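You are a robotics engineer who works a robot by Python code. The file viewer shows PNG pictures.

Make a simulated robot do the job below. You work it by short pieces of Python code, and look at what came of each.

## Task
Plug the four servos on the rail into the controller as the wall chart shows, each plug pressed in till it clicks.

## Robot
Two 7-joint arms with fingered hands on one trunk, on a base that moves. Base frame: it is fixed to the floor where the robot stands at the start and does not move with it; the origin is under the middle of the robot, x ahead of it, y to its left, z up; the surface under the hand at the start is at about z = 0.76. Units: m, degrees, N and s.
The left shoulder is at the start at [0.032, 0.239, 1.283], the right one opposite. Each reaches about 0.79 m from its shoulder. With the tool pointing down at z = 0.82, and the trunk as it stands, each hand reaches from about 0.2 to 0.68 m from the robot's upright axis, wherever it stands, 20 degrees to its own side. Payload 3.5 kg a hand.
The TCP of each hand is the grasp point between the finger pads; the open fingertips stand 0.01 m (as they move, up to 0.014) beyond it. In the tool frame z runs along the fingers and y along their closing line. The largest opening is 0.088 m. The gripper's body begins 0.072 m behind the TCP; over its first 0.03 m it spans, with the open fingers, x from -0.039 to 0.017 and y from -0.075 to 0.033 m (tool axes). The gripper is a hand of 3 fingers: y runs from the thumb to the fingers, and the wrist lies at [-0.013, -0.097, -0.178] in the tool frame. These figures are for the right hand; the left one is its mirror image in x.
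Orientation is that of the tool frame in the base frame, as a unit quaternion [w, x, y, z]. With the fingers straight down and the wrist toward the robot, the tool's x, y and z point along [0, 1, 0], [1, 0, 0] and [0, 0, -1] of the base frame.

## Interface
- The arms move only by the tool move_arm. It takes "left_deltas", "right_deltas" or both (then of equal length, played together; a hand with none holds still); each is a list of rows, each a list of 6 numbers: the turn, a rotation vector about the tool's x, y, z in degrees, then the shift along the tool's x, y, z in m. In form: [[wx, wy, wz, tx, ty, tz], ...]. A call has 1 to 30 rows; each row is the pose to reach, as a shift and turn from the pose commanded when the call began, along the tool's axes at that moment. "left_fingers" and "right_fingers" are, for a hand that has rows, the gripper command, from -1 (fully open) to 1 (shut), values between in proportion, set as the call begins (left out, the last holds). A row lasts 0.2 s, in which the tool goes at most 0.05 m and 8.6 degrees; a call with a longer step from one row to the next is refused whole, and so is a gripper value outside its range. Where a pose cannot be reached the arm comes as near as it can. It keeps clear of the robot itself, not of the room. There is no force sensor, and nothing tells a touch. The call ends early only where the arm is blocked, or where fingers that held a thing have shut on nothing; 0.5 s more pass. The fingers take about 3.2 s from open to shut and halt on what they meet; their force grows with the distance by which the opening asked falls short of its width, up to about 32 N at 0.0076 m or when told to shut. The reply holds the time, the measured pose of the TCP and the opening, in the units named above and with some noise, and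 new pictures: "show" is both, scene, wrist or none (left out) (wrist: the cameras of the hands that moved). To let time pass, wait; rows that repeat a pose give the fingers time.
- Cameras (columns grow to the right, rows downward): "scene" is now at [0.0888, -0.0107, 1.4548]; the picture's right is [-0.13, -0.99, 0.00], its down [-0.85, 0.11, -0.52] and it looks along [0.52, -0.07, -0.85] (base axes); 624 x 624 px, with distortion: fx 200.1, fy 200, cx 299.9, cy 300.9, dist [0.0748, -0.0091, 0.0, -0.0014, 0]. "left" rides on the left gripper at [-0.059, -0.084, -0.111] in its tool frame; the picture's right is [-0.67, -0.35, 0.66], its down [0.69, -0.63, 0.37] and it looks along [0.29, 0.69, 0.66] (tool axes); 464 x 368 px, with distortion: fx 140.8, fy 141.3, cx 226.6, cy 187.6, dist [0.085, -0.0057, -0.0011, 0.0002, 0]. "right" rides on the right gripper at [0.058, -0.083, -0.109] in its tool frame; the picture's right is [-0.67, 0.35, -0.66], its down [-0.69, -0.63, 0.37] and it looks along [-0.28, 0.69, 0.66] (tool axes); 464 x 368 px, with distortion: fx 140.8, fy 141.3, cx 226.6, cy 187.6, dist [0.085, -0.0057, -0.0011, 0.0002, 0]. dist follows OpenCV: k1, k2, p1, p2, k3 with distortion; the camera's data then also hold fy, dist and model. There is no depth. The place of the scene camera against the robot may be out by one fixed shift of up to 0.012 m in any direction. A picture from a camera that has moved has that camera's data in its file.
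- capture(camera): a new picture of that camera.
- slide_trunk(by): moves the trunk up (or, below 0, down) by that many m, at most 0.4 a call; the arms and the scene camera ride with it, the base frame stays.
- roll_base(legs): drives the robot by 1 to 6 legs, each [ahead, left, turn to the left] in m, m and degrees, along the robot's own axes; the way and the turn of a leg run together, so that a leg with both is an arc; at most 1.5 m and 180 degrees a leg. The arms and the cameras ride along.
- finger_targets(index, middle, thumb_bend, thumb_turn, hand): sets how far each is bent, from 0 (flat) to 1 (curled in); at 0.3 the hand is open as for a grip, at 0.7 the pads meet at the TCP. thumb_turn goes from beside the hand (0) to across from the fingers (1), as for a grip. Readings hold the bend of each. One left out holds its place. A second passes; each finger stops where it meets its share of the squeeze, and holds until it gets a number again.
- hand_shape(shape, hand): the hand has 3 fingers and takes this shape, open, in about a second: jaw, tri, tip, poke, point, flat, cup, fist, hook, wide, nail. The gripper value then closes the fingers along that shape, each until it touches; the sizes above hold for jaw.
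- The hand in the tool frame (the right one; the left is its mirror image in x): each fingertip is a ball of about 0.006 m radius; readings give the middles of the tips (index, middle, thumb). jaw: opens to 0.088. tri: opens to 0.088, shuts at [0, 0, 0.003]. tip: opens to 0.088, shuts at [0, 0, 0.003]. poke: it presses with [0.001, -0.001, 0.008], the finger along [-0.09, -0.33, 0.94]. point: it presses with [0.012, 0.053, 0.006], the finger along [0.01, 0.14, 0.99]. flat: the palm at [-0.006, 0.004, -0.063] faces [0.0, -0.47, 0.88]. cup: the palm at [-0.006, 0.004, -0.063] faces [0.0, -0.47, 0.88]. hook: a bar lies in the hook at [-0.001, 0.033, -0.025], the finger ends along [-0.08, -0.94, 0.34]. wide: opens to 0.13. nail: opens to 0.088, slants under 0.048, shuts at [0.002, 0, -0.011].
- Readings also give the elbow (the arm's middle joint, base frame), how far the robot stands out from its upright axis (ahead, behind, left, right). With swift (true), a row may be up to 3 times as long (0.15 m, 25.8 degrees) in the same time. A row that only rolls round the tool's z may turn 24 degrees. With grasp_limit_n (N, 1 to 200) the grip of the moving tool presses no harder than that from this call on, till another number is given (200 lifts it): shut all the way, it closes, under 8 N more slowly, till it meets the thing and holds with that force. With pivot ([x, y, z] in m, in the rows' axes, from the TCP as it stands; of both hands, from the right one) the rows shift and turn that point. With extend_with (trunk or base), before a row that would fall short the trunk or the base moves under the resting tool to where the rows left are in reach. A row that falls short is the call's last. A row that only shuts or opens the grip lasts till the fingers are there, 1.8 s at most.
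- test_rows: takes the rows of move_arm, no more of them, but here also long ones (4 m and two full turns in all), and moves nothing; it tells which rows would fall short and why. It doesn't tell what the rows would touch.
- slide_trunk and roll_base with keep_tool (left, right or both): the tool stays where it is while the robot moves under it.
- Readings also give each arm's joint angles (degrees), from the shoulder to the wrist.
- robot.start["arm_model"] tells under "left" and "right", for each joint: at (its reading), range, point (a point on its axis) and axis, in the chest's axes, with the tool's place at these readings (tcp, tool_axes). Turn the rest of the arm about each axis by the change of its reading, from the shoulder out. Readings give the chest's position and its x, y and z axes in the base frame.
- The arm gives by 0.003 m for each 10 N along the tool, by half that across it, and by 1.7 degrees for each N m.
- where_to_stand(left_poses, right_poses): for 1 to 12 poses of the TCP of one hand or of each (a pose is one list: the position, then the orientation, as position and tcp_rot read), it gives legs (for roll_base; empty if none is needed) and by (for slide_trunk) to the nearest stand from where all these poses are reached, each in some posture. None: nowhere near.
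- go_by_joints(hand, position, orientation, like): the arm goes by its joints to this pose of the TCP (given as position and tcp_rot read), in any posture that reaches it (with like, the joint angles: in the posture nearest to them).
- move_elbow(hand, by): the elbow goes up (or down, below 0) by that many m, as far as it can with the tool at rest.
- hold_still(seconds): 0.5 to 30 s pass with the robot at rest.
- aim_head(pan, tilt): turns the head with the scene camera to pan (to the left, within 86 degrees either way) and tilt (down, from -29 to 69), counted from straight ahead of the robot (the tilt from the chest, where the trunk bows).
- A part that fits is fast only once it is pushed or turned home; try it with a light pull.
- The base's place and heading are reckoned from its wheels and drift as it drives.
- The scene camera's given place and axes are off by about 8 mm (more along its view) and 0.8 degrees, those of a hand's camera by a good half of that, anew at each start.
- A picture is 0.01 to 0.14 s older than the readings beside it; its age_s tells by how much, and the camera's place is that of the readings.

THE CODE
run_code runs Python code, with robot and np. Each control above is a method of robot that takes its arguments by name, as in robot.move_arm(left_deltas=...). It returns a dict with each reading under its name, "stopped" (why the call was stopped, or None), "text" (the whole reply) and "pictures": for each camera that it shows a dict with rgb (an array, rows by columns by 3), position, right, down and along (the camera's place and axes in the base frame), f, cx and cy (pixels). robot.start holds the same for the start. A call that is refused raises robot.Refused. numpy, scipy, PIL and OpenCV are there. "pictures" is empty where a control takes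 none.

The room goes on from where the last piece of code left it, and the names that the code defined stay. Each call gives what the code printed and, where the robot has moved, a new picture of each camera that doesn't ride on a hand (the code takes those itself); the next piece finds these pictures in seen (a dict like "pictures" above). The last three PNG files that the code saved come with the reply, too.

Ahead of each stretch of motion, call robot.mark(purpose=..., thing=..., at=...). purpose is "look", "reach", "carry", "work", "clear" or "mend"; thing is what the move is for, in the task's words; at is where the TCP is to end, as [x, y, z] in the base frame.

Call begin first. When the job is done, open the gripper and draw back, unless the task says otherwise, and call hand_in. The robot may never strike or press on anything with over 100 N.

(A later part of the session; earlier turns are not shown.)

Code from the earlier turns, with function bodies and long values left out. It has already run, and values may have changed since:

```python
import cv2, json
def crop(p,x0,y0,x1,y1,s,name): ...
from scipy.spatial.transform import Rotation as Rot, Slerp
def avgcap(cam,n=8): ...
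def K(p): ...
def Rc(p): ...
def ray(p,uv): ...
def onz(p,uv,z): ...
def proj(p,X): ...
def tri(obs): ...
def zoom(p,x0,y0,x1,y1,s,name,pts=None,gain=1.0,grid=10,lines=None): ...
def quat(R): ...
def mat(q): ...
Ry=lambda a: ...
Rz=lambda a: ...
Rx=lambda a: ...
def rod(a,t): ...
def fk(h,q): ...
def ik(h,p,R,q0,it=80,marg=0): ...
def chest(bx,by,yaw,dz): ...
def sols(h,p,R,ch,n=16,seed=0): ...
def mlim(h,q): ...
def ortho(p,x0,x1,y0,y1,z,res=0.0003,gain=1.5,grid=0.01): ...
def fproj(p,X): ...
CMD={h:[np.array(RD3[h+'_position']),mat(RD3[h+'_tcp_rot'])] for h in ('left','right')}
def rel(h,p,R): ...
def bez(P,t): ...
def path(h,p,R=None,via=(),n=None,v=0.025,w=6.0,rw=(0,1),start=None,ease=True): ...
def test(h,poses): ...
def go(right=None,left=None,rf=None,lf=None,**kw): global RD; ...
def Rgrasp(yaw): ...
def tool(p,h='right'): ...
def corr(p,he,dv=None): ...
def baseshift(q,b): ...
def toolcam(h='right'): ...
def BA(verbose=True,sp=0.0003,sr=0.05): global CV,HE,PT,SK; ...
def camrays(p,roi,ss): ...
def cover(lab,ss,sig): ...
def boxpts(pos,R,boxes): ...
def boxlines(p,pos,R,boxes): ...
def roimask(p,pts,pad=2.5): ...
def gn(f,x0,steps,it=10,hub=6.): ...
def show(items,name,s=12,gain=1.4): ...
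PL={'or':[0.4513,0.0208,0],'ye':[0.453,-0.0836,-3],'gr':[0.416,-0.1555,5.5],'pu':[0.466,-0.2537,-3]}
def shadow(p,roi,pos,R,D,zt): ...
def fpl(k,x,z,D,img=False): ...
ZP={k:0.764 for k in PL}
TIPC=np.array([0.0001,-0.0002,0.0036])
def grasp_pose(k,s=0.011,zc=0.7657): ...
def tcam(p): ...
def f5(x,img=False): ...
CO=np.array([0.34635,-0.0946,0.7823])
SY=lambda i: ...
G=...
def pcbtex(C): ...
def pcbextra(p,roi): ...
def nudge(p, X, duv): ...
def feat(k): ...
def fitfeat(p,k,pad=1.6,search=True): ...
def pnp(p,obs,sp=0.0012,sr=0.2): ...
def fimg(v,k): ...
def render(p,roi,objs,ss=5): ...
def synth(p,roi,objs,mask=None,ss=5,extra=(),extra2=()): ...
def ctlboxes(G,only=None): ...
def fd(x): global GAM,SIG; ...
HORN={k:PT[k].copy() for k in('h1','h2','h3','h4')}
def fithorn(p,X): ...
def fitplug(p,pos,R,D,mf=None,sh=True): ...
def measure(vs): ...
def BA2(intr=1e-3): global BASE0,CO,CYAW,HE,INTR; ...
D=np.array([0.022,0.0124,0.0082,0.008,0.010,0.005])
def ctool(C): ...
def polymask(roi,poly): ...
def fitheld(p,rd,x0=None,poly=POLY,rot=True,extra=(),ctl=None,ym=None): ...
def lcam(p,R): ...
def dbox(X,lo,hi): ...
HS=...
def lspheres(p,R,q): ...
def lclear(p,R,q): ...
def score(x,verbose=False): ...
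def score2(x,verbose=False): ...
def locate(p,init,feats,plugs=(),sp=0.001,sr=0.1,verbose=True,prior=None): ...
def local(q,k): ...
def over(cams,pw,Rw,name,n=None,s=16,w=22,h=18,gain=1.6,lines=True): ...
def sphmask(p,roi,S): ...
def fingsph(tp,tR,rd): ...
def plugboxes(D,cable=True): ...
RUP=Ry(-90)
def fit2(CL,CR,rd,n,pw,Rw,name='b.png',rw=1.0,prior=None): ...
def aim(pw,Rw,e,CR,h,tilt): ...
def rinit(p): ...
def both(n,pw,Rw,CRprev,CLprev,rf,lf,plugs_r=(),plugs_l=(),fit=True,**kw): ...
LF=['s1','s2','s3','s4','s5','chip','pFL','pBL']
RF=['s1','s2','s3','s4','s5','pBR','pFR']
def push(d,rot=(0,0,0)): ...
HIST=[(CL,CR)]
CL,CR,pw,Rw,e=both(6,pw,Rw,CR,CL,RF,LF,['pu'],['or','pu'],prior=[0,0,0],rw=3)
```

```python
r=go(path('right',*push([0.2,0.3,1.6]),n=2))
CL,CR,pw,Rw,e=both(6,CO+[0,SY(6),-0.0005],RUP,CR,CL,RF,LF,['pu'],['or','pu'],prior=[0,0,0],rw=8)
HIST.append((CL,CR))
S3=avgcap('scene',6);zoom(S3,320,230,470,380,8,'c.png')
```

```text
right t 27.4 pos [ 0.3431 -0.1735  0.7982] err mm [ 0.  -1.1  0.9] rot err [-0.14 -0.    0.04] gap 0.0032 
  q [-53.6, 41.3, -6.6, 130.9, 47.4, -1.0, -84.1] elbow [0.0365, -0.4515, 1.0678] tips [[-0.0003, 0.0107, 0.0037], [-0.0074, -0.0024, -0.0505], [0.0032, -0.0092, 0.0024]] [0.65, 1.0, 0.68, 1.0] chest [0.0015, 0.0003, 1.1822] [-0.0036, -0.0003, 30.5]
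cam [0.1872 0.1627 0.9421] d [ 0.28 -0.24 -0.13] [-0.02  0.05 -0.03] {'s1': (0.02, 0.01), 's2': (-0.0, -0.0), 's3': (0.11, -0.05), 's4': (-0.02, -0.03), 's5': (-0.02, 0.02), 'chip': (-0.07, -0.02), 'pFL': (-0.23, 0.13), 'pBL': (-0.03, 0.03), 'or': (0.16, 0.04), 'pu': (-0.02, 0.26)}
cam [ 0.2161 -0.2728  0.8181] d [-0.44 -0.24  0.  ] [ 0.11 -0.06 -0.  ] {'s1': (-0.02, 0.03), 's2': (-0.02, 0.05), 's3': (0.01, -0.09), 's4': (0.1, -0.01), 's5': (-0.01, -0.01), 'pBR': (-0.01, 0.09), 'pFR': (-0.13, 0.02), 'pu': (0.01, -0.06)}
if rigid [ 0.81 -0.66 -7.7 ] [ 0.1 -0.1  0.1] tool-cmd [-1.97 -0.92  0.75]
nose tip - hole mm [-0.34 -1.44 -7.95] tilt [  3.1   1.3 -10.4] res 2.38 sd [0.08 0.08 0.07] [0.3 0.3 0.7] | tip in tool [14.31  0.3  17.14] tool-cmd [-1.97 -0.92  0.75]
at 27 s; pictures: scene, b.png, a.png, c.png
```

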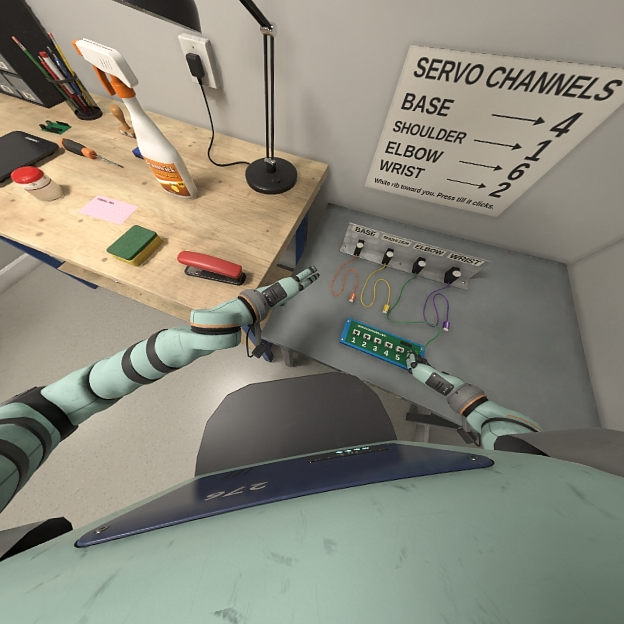

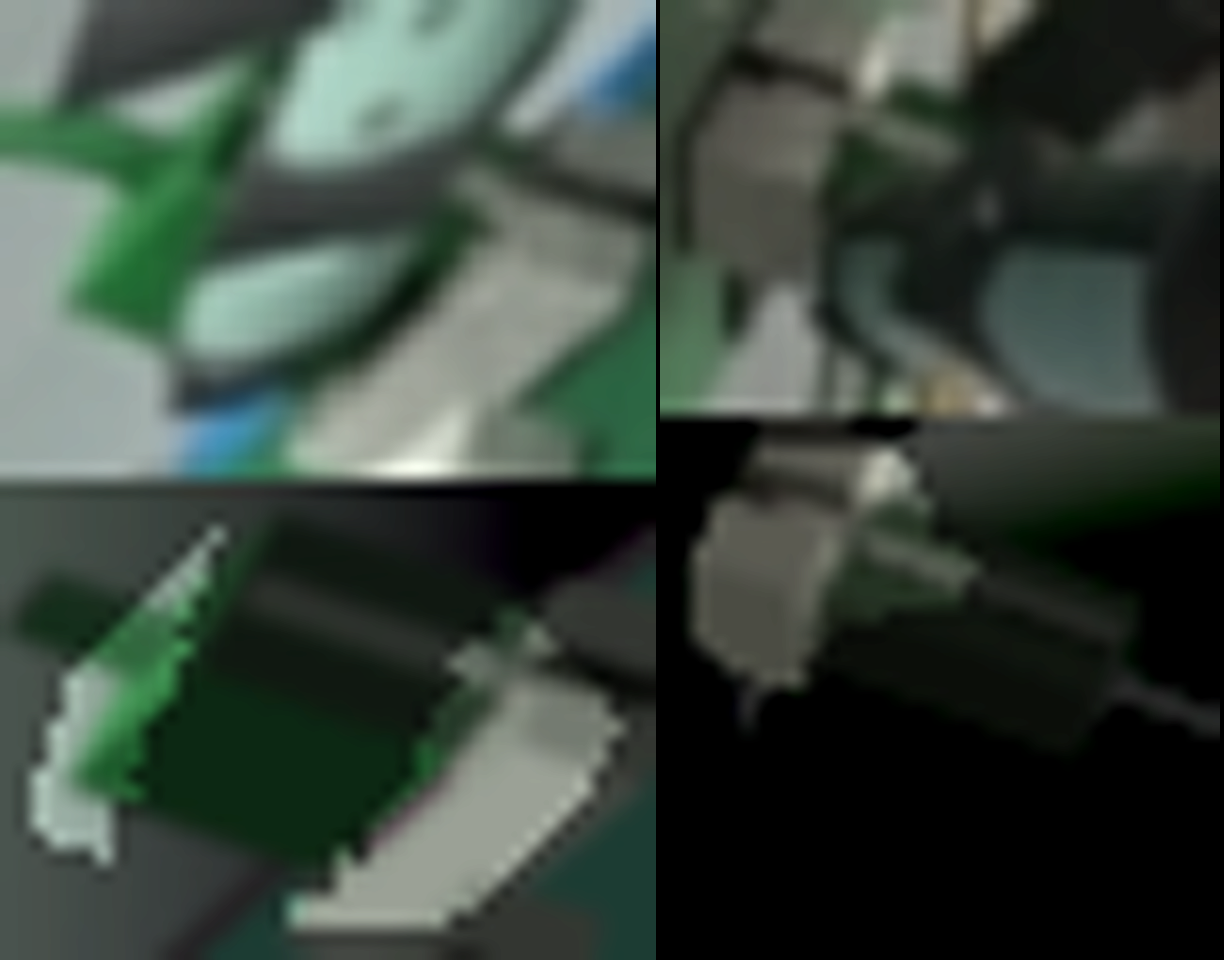

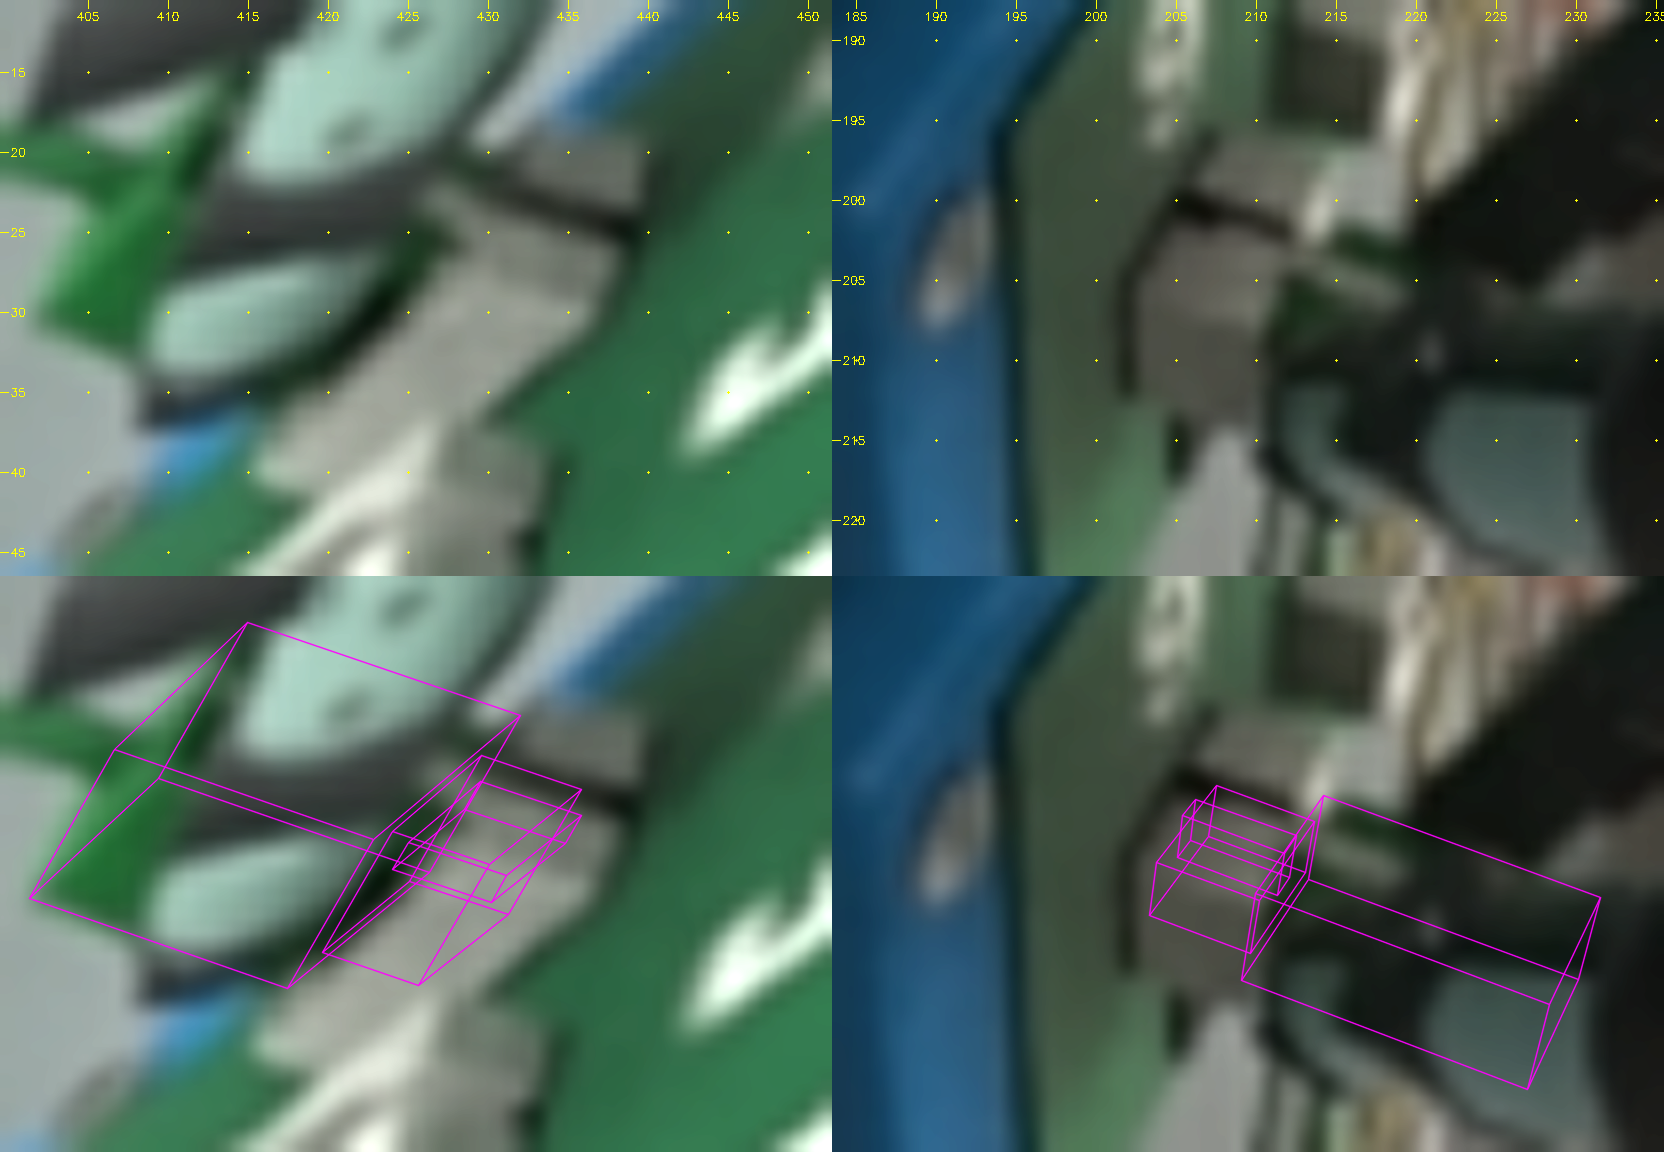

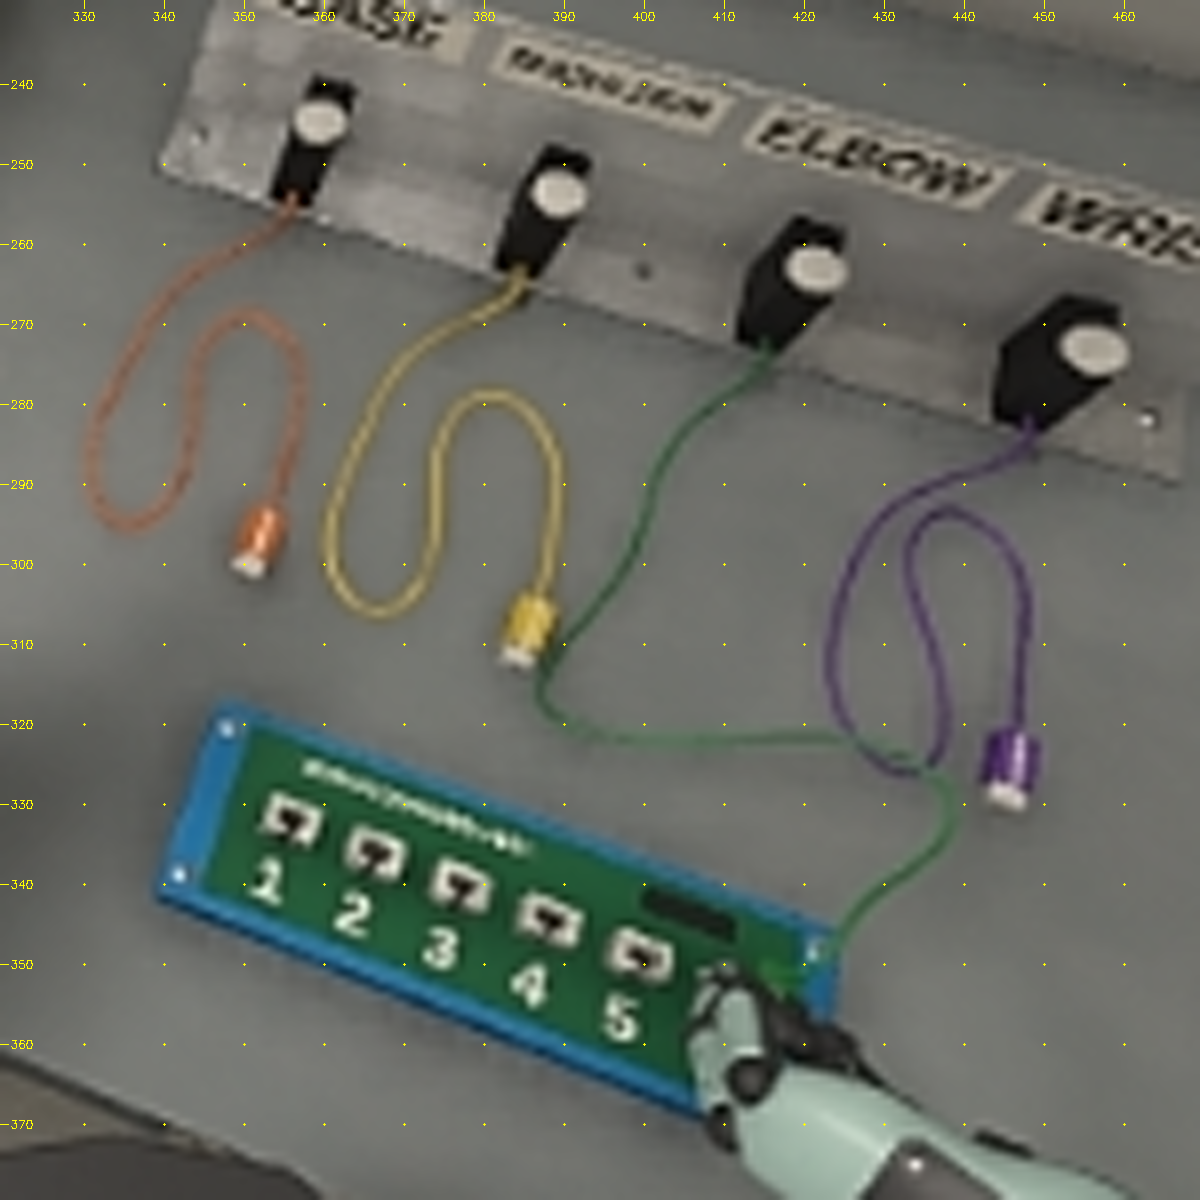

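```python
def scam(S):
    q=pnp(S,[(CO+[0,SY(1),0],(356,332),.4),(CO+[0,SY(5),0],(399.3,349.3),.4),(HORN['h1'],(359.6,244.5),.4),(HORN['h4'],(456.2,273.2),.4),(HORN['h2'],(389.4,253.5),.4)],0.01,1)[0];return q
CS=scam(S3);print(CS['position']-S3['position'])
SHE=np.r_[Rc(S3).T@(CS['position']-S3['position']),Rot.from_matrix(Rc(S3).T@Rc(CS)).as_rotvec()]
def colmap(p,k):
    I=p['rgb'].astype(np.float32);r,g_,b=I[...,0],I[...,1],I[...,2];s=I.mean(2)+15
    return {'gr':(g_-np.maximum(r,b)),'ye':np.minimum(r,g_)-b-0.7*np.abs(r-g_),'or':r-g_-0.3*np.maximum(b-g_,0)*3,'pu':np.minimum(r,b)-g_}[k]/s
def trace(CS,others,k,uvs):
    zs=np.arange(0.761,0.93,0.001)
    for uv in uvs:
        X=np.array([onz(CS,uv,z) for z in zs]);sc=0
        for c in others:
            u=fproj(c,X).astype(np.float32);sc=sc+cv2.remap(colmap(c,k),u[:,:1].copy(),u[:,1:].copy(),cv2.INTER_LINEAR)[:,0]
        print(uv,X[sc.argmax()],round(float(sc.max()),2))
trace(CS,[CL,CR],'gr',[(399,298),(393,306.5),(389.5,311),(387,316),(391,320.5),(400,322),(412,322),(424,322),(434,325),(438.5,331),(432,339),(425,346)])
def fitlying(k,cams,x0,mf=None,name=None,free_z=False):
    x=np.r_[x0,ZP[k],0,0]
    for rep in range(3):
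        pos=np.r_[x[:2],x[3]];R=Rz(x[2]);vw=[]
        for i,c in enumerate(cams):
            roi,m=roimask(c,boxpts(pos,R,plugboxes(D,False)),2.0)
            if mf and mf[i]:m&=mf[i](c,roi)
            vw.append((c,roi,m,shadow(c,roi,pos,R,D,0.7605)))
        n=6 if free_z else 3
        def f(y,img=False):
            y=np.r_[y,x[n:]];o=[synth(c,roi,[(np.r_[y[:2],y[3]],Rz(y[2])@Ry(y[4])@Rx(y[5]),plugboxes(D))],m,extra=ex) for c,roi,m,ex in vw]
            return [(v[0],v[1],(s[1]*(.45+.55*v[2][...,None])).astype(np.uint8)) for v,s in zip(vw,o)] if img else np.concatenate([s[0] for s in o]+[y[4:]])
        y,s,sd=gn(f,x[:n],[3e-4,3e-4,1,2e-4,1,2][:n]);x[:n]=y
    print(k,x,round(s,2),sd)
    if name:show(f(y,True),name,s=16)
    return x
x=fitlying('ye',[CS,CL],PL['ye'],name='a.png');YE=x[:3];print(PL['ye'])
fitlying('or',[CS,CL],PL['or'])
p0,R0_=CMD['right']
hvY=np.array([YE[0]+0.014,YE[1],0.80])
a=path('right',p0+[-0.018,0,0.008],n=3)
b=path('right',hvY,Rgrasp(YE[2]),via=[[0.30,-0.14,0.82],[0.34,-0.06,0.83],[0.46,-0.075,0.865]],start=a[-1],w=7.8,v=0.03,rw=(0.15,1))
print(len(b),test('right',a+b))
```

```text
[ 0.0139  0.0137 -0.016 ]
(399, 298) [ 0.5079 -0.1139  0.774 ] 0.21
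(393, 306.5) [ 0.4754 -0.1048  0.768 ] 0.22
(389.5, 311) [ 0.4592 -0.0996  0.763 ] 0.22
(387, 316) [ 0.4403 -0.0964  0.762 ] 0.48
(391, 320.5) [ 0.4278 -0.1088  0.767 ] 0.47
(400, 322) [ 0.4291 -0.1309  0.775 ] 0.39
(412, 322) [ 0.4358 -0.1574  0.787 ] 0.43
(424, 322) [ 0.443  -0.1832  0.797 ] 0.4
(434, 325) [ 0.4404 -0.2052  0.804 ] 0.54
(438.5, 331) [ 0.4252 -0.2157  0.808 ] 0.39
(432, 339) [ 0.3908 -0.1978  0.818 ] 0.38
(425, 346) [ 0.3624 -0.1813  0.824 ] 0.38
ye [ 0.453  -0.0851 -4.6516  0.7646  0.      0.    ] 2.93 [0.0001 0.0001 0.4578]
[ 0.4527 -0.0845 -4.5996]
or [ 0.451   0.02   -2.3954  0.7646  0.      0.    ] 2.25 [0.0001 0.0001 0.2684]
17 right hand would fall short: row 10 (row 10: joint 4 at its end (1 is at the shoulder); short by 0.015 m and 7.0 degrees; another posture of the arm reaches the last pose; with extend_with the robot looks for a place from which the rows are in reach)
right fingertips at the last pose, as now bent (base frame): [[0.464, -0.075, 0.798], [0.502, -0.091, 0.837], [0.462, -0.094, 0.802]]
at 27 s; pictures: scene, a.png
```

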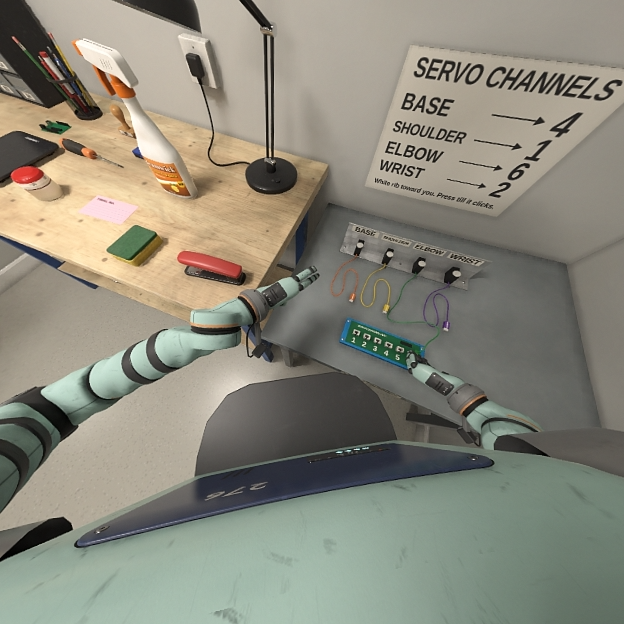

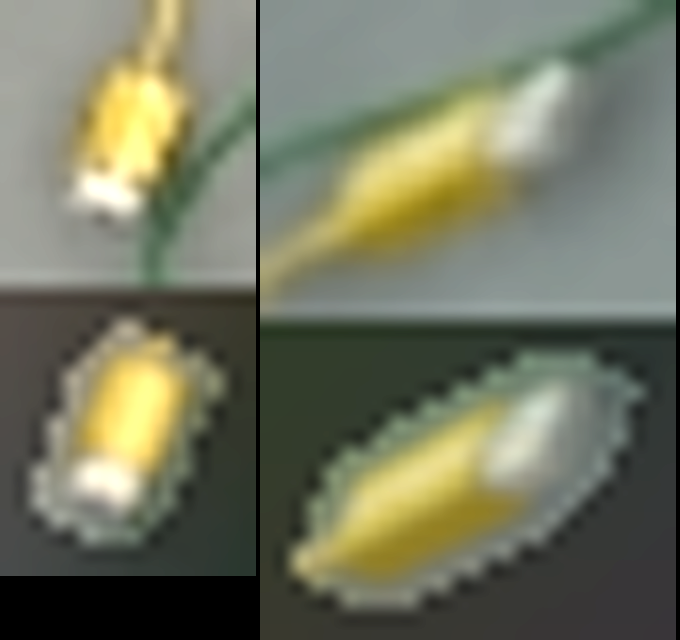

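```python
HR=np.array([[0,.021,.003,.008],[0,-.021,.003,.008],[0,.03,-.015,.009],[0,-.028,-.018,.011],[0,.042,-.035,.012],[0,-.032,-.04,.014],[-.01,0,-.04,.009],[-.012,.02,-.02,.01],[-.005,0,-.07,.03],[-.01,-.04,-.1,.035],[-.013,-.065,-.135,.045],[-.013,-.097,-.178,.066],[.062,-.092,-.12,.024],[.03,-.08,-.13,.015]])
def poly(P,n=6): P=np.array(P);return np.vstack([a+(b-a)*t for a,b in zip(P[:-1],P[1:]) for t in np.linspace(0,1,n)])
OBST={'gr':poly([[0.429,-0.131,0.775],[0.443,-0.183,0.797],[0.44,-0.205,0.804],[0.425,-0.216,0.808],[0.391,-0.198,0.818],[0.362,-0.181,0.824],[0.347,-0.171,0.815]])}
PLUGGED=[6]
def rclear(ps):
    out=[]
    for p,R in ps:
        X=p+HR[:,:3]@R.T;r=HR[:,3];d={}
        d['table']=(X[:,2]-r-0.7605).min();d['ctl']=min((dbox(X,CO+[-.04,-.108,-.03],CO+[.04,.108,-.01])-r).min(),(dbox(X,CO+[-.0065,-.085,-.03],CO+[.0065,.085,0])-r).min())
        d['plug']=min((dbox(X,CO+[-.0045,SY(n)-.0065,0],CO+[.0045,SY(n)+.0065,.022])-r).min() for n in PLUGGED)
        for k,Q in OBST.items():d[k]=(np.linalg.norm(X[:,None]-Q,axis=2)-r[:,None]).min()
        d['rail']=min((dbox(X,[.67,-.31,.7],[.70,.12,.85])-r).min(),(dbox(X,[.62,-.27,.7],[.70,.08,.81])-r).min())
        XL=CMD['left'][0]+HS[:,:3]@CMD['left'][1].T;d['left']=(np.linalg.norm(X[:,None]-XL,axis=2)-r[:,None]-HS[:,3]).min()
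        d['sh']=np.linalg.norm(p+R@HR[11,:3]-[0.165,-0.18,1.18])
        out.append(d)
    for k in out[0]:print(k.ljust(6),[int(o[k]*1000) for o in out])
PL['ye']=np.array([0.4528,-0.0847,-4.6])
def grasp_pose(k,s=0.0128,zc=0.7659,dy=0):
    x,y,yaw=PL[k];R=Rgrasp(yaw);c=np.array([x+0.0008,y+0.0002,zc])+Rz(yaw)@[s,dy,0];return c-R@TIPC,R
g,Rg=grasp_pose('ye',dy=0.001)
hvY=g+[0.006,0,0.018]
a=[(p0+[-0.0005,0,-0.001],R0_),(p0+[-0.001,0,-0.001],R0_)]+path('right',p0+[-0.018,0,0.006],n=3)
b=path('right',hvY,Rg,via=[[0.31,-0.135,0.815],[0.33,-0.075,0.815],[0.46,-0.08,0.815],[0.485,-0.085,0.835]],start=a[-1],w=8,v=0.03,rw=(0.3,1))
t=test('right',a+b);print(len(b),t);rclear(a+b)
```

```text
20 every row is in reach
right fingertips at the last pose, as now bent (base frame): [[0.472, -0.075, 0.785], [0.51, -0.09, 0.823], [0.469, -0.094, 0.788]]
table  [24, 24, 27, 29, 31, 33, 34, 36, 38, 39, 40, 42, 42, 43, 44, 44, 45, 45, 44, 41, 38, 33, 28, 21, 15]
ctl    [3, 3, 6, 10, 14, 15, 16, 17, 17, 17, 17, 18, 21, 29, 32, 40, 52, 63, 72, 79, 82, 83, 82, 80, 78]
plug   [4, 4, 4, 7, 10, 10, 8, 8, 6, 7, 14, 18, 26, 37, 51, 67, 84, 99, 111, 120, 125, 127, 128, 127, 126]
gr     [11, 12, 15, 20, 22, 21, 18, 16, 15, 17, 21, 23, 29, 38, 45, 39, 38, 41, 45, 49, 50, 49, 47, 44, 42]
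rail   [266, 267, 271, 278, 284, 285, 287, 287, 285, 280, 273, 262, 248, 232, 213, 192, 172, 154, 138, 121, 106, 91, 73, 56, 42]
left   [269, 269, 269, 269, 270, 265, 258, 250, 241, 230, 219, 206, 194, 183, 177, 175, 177, 182, 189, 197, 204, 210, 216, 221, 226]
sh     [290, 290, 287, 283, 281, 277, 273, 269, 265, 262, 259, 255, 248, 250, 262, 283, 310, 340, 370, 398, 424, 447, 466, 482, 495]
at 27 s; pictures: scene
```

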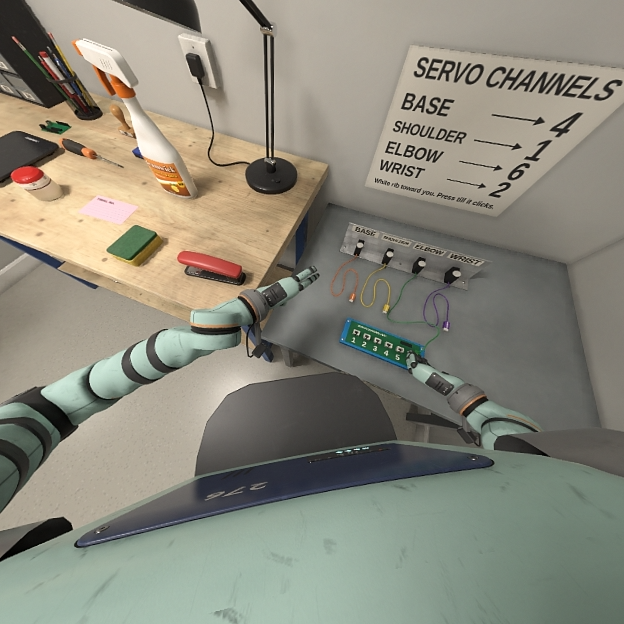

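```python
robot.mark(purpose='clear',thing='ELBOW servo plug',at=(p0+[-0.022,0,0.007]).tolist())
r=go([(p0+[0,0,-0.0012],R0_)],rf=0.52)
a=path('right',p0+[-0.022,0,0.007],n=3,ease=False)
if r['right_finger_gap']<0.012:a=[(p0+[-0.0005,0,-0.0012],R0_),(p0+[-0.002,0,-0.001],R0_)]+a
b=path('right',hvY,Rg,via=[[0.305,-0.135,0.815],[0.33,-0.075,0.815],[0.46,-0.08,0.815],[0.485,-0.085,0.835]],start=a[-1],w=8,v=0.03,rw=(0.3,1))
t=test('right',a+b);print(t)
if t.startswith('every'):
    robot.mark(purpose='reach',thing='SHOULDER servo plug',at=hvY.tolist())
    r=go(a+b)
    RA1=avgcap('right',8);LA1=avgcap('left',8)
    zoom(RA1,150,150,290,260,9,'a.png',gain=1.5);zoom(LA1,300,0,464,170,7,'b.png',gain=1.4);zoom(RA1,0,0,464,368,3,'c.png',grid=20,gain=1.3)
```

```text
right t 28.1 pos [ 0.3424 -0.1733  0.7985] err mm [-0.7 -0.9  2.4] rot err [-0.14 -0.    0.04] gap 0.0065 
  q [-53.6, 41.1, -6.6, 130.9, 47.4, -1.1, -84.1] elbow [0.0398, -0.449, 1.068] tips [[0.0, 0.0115, 0.0038], [-0.0074, -0.0024, -0.0505], [0.0029, -0.0111, 0.0028]] [0.63, 1.0, 0.67, 1.0] chest [0.0027, 0.0005, 1.1836] [-0.0036, -0.0002, 30.5]
every row is in reach
right fingertips at the last pose, as now bent (base frame): [[0.472, -0.073, 0.785], [0.51, -0.09, 0.823], [0.469, -0.097, 0.788]]
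right t 33.7 pos [ 0.4725 -0.0861  0.7866] err mm [-2.2 -1.6 -0.1] rot err [ 0.17 -0.05  0.18] gap 0.0234 
  q [15.8, 49.0, -13.4, 78.3, 133.6, -102.1, -12.8] elbow [0.3388, -0.3321, 0.9863] tips [[0.0004, 0.017, 0.0032], [-0.0072, -0.0036, -0.0404], [0.0012, -0.0167, 0.0021]] [0.59, 0.93, 0.59, 1.0] chest [0.0041, 0.0005, 1.1824] [-0.0036, -0.0002, 30.5]
at 34 s; pictures: scene, a.png, b.png, c.png
```

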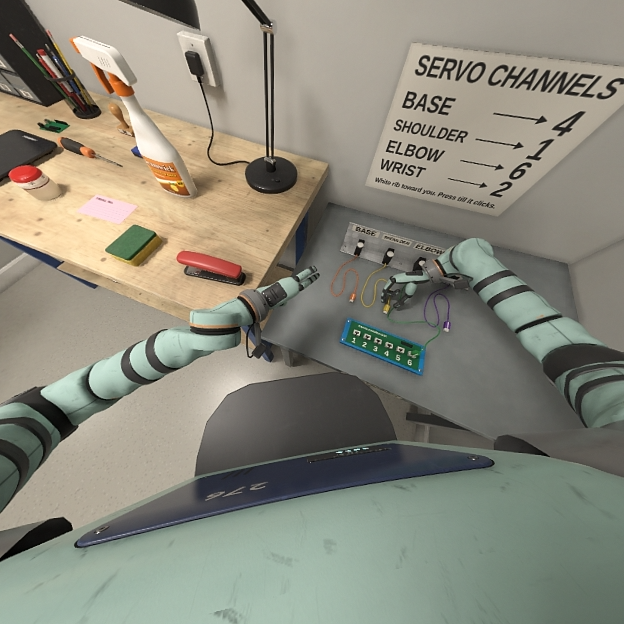

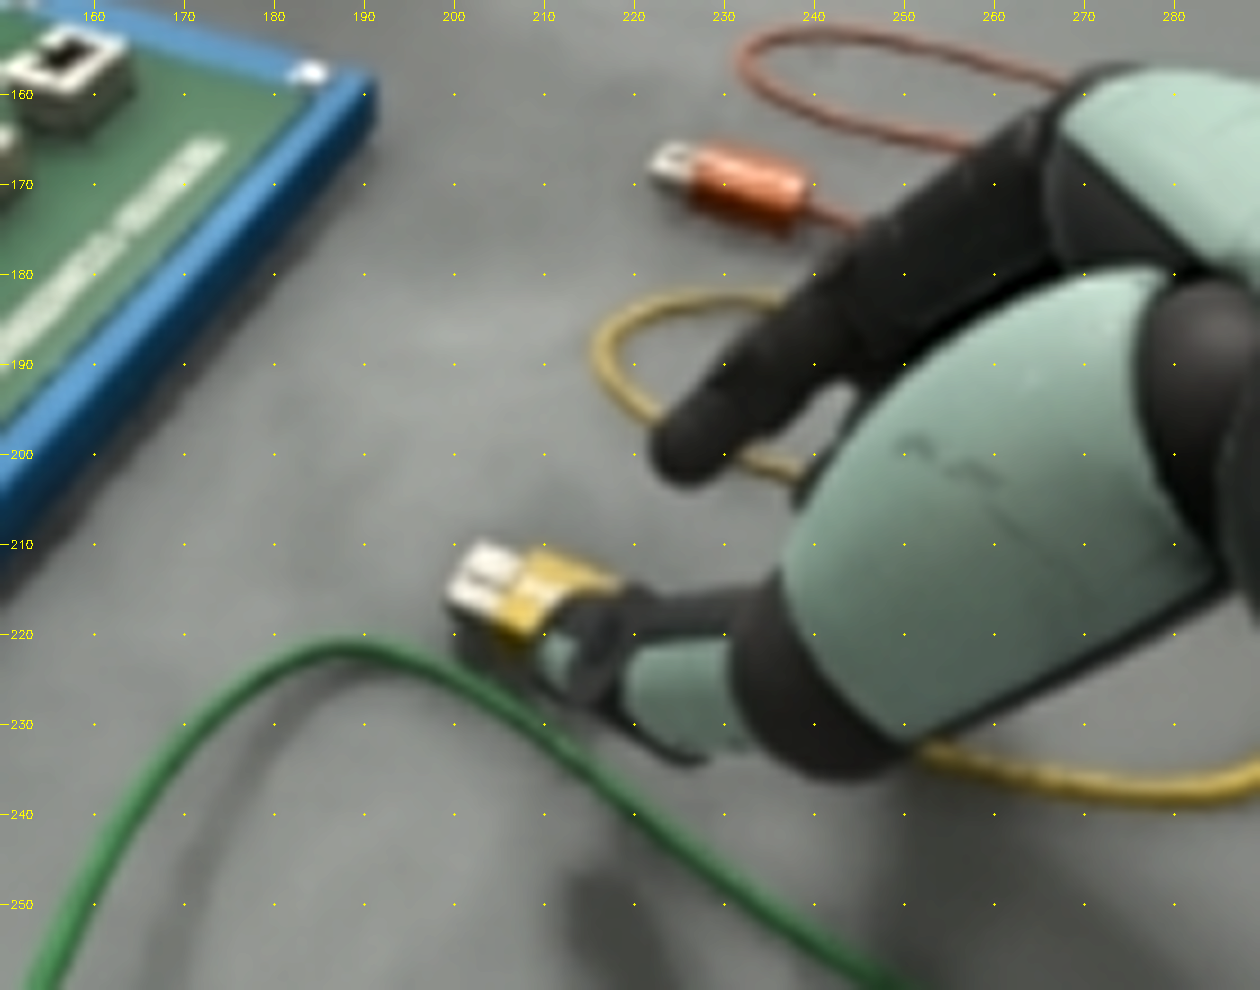

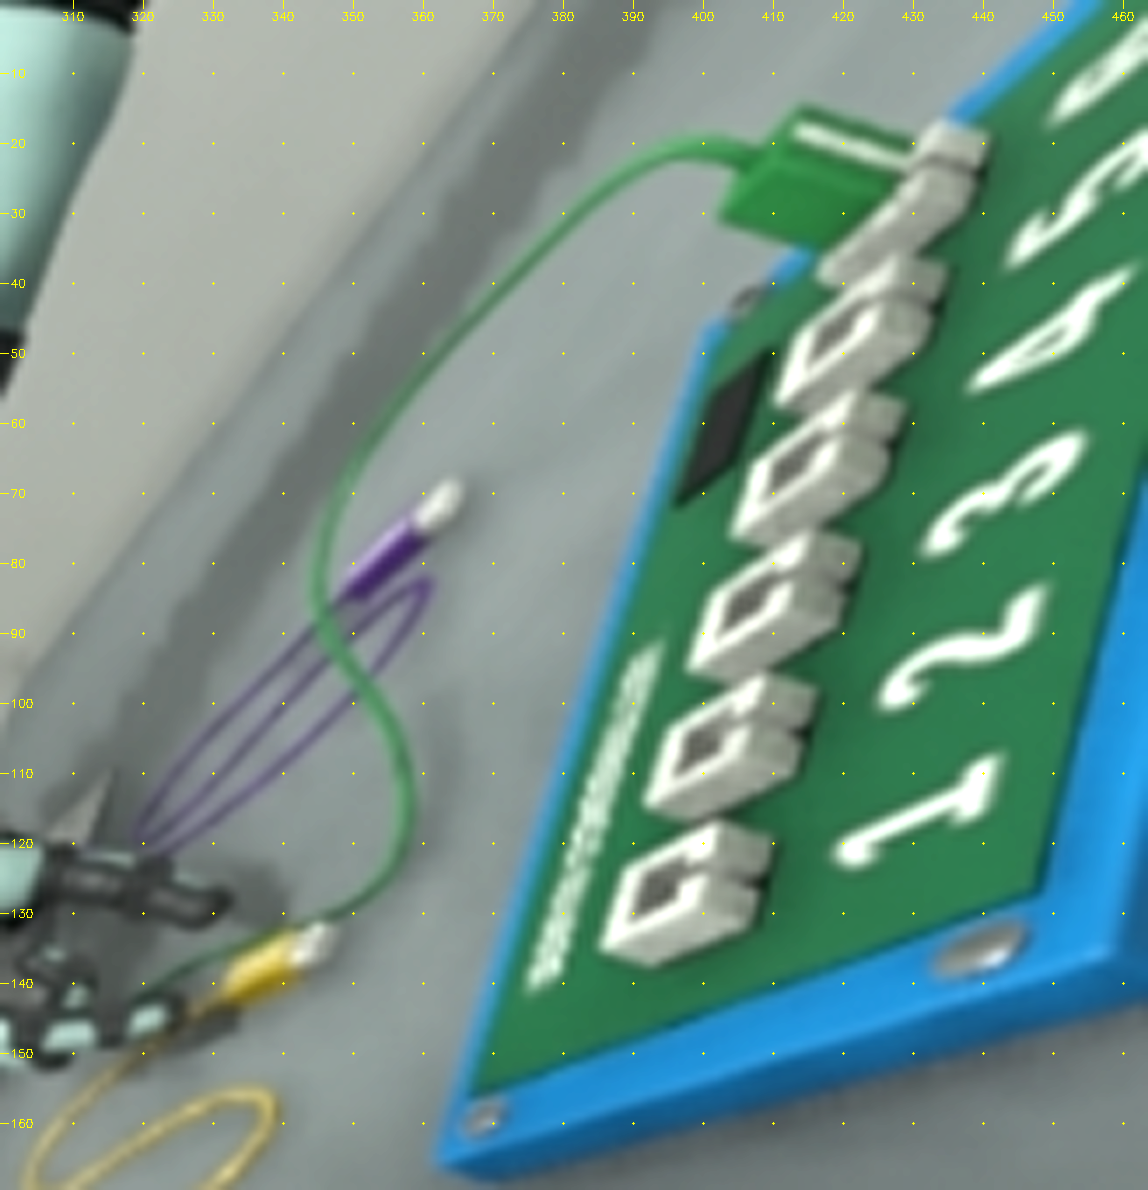

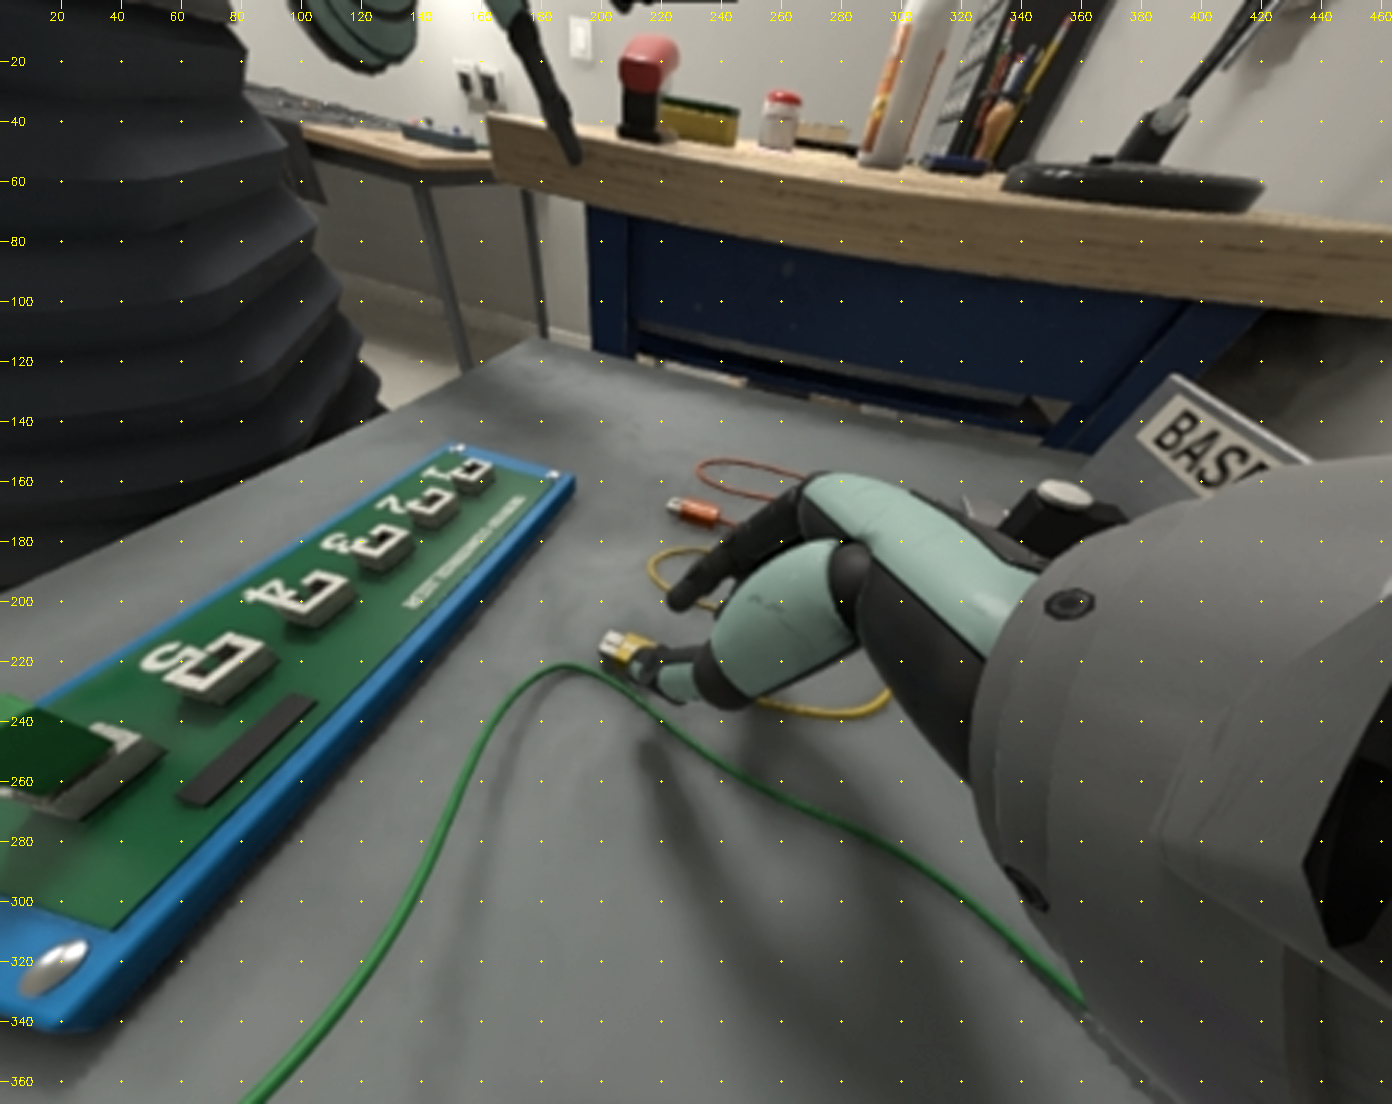

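```python
CA1=locate(RA1,rinit(RA1),['s1','s2','s3','s4','s5','chip','pBR'],['or'],0.001,0.15)
CL=locate(LA1,CL,LF,['or'],0.0008,0.15)
tp,tR=ctool(CA1);print('tool-cmd',(tp-CMD['right'][0])*1e3,np.degrees(Rot.from_matrix(tR@CMD['right'][1].T).as_rotvec()))
x=fitlying('ye',[CA1],PL['ye'],mf=[lambda c,roi:polymask(roi,[(195,205),(222,205),(218,213),(212,215),(208,220),(200,219),(195,217)])])
for uv in [(196,223.3),(203,227),(210,231.5),(218,238.3),(230,248)]:
    X=onz(CA1,uv,0.7622);print(X,(Rz(PL['ye'][2]).T@(X-np.r_[PL['ye'][:2],0]))[:2]*1e3)
def seated(n,cams,name='a.png',mf=None):
    x=np.zeros(6);c0=CO+[0,SY(n),0];vw=[]
    for c in cams:
        roi,m=roimask(c,np.vstack([boxpts(c0,RUP,plugboxes(D,False)),boxpts(CO,np.eye(3),feat('s%d'%n)[1])]),1.8);vw.append((c,roi,m))
    oth=[(CO,np.eye(3),ctlboxes(G,[n-1,n,n+1]))]+[(CO+[0,SY(k),0],RUP,[(30+6*i+b[0],*b[1:]) for b in plugboxes(D)]) for i,k in enumerate(PLUGGED) if k!=n]
    def f(x,img=False):
        o=[synth(c,roi,[(c0+x[:3],Rot.from_rotvec(np.radians(x[3:])).as_matrix()@RUP,plugboxes(D))]+oth,m,ss=3,extra2=pcbextra(c,roi)) for c,roi,m in vw]
        return [(v[0],v[1],s[1]) for v,s in zip(vw,o)] if img else np.concatenate([s[0] for s in o]+[x[3:]*3,x[:2]*3e4])
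    x,s,sd=gn(f,x,[2e-4]*3+[1]*3);print('channel',n,'body over socket mm',(x[:3]*1e3).round(2),'tilt',x[3:].round(1),round(s,2))
    if name:show(f(x,True),name,s=10)
    return f(x,True)
_=seated(6,[CL])
```

```text
code24:11: RuntimeWarning: divide by zero encountered in divide
  nd=np.array(nrm,np.float32)@d[:,m];t=(off-np.dot(nrm,o))/nd
cam [ 0.4892 -0.1815  0.9169] d [0.25 0.67 0.  ] [-0.07 -0.01 -0.15] {'s1': (-0.0, 0.0), 's2': (-0.08, 0.06), 's3': (-0.01, 0.01), 's4': (0.03, -0.07), 's5': (0.12, -0.16), 'chip': (-1.26, 0.77), 'pBR': (0.07, 0.11), 'or': (0.04, -0.08)}
cam [0.1876 0.1633 0.9422] d [0.41 0.58 0.03] [ 0.01 -0.01  0.  ] {'s1': (0.02, 0.01), 's2': (0.01, 0.01), 's3': (0.02, -0.06), 's4': (0.03, -0.05), 's5': (-0.01, 0.01), 'chip': (-0.14, 0.14), 'pFL': (-0.19, 0.12), 'pBL': (0.02, 0.02), 'or': (0.1, 0.14)}
tool-cmd [-2.1421 -0.5615  2.2971] [ 0.134   0.1254 -0.1108]
ye [ 0.4532 -0.0849 -5.3505  0.7646  0.      0.    ] 1.09 [0.     0.     0.1613]
[ 0.4447 -0.0971  0.7622] [ -7.1218 -13.0555]
[ 0.4545 -0.099   0.7622] [  2.8214 -14.0795]
[ 0.4644 -0.1016  0.7622] [ 12.925  -15.9578]
[ 0.4759 -0.1064  0.7622] [ 24.782  -19.7813]
[ 0.4918 -0.1124  0.7622] [ 41.0719 -24.511 ]
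channel 6 body over socket mm [ 0.02 -0.82  0.42] tilt [-1.7 -0.6 -4.5] 3.87
at 34 s; pictures: a.png
```

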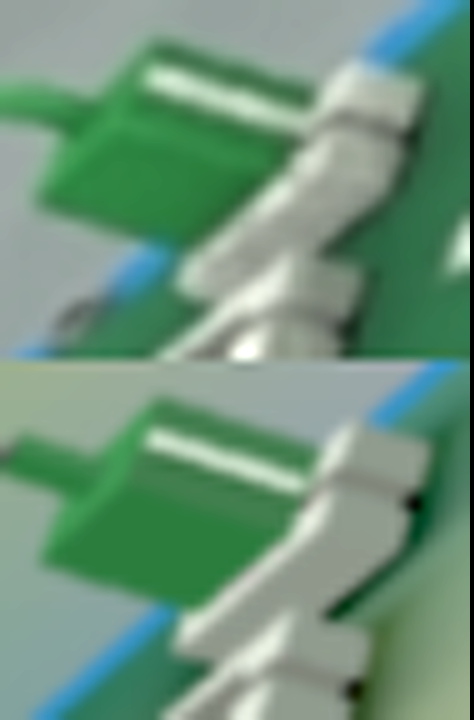

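```python
PL['ye']=np.array([0.4530,-0.0848,-5.0])
def grasp_cmd(k,off,s=0.0153,dy=-0.0007,z=0.7703):
    return np.r_[PL[k][:2],z]+Rz(PL[k][2])@[s,dy,0]-off,Rgrasp(PL[k][2])
off=tp-CMD['right'][0]
g,Rg=grasp_cmd('ye',off,dy=0.0007);print(g)
robot.mark(purpose='reach',thing='SHOULDER servo plug',at=g.tolist())
r=go(path('right',g,Rg,via=[g+[0.004,0,0.005]],n=5),rf=0.6)
RA2=avgcap('right',8)
CA2=locate(RA2,rinit(RA2),['s1','s2','s3','s4','s5','pBR'],['or'],0.001,0.15);tp,tR=ctool(CA2);print(tp,(tp-g)*1e3)
zoom(RA2,170,180,270,250,12,'a.png',gain=1.5,pts=fproj(tcam(RA2),np.array(r['right_fingertips'])))
```

```text
[ 0.4704 -0.0849  0.768 ]
right t 35.2 pos [ 0.4724 -0.0867  0.7753] err mm [ 2.  -1.8  7.3] rot err [ 0.45 -0.17 -0.01] gap 0.0153 
  q [15.8, 47.5, -13.4, 75.7, 132.4, -101.5, -15.1] elbow [0.3339, -0.3287, 0.9752] tips [[0.0018, 0.0038, -0.0003], [-0.0084, -0.0027, -0.0378], [0.0, -0.0158, 0.0037]] [0.72, 0.93, 0.63, 1.0] chest [0.0023, 0.0001, 1.182] [-0.0035, -0.0003, 30.5]
cam [ 0.4857 -0.1815  0.8997] d [-0.27  1.01 -0.36] [ 0.02 -0.    0.04] {'s1': (0.06, -0.01), 's2': (-0.07, 0.08), 's3': (-0.07, 0.01), 's4': (-0.03, -0.02), 's5': (0.04, -0.08), 'pBR': (0.06, 0.12), 'or': (0.33, 0.01)}
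[ 0.4697 -0.0847  0.7719] [-0.7494  0.1314  3.9441]
at 36 s; pictures: scene, a.png
```

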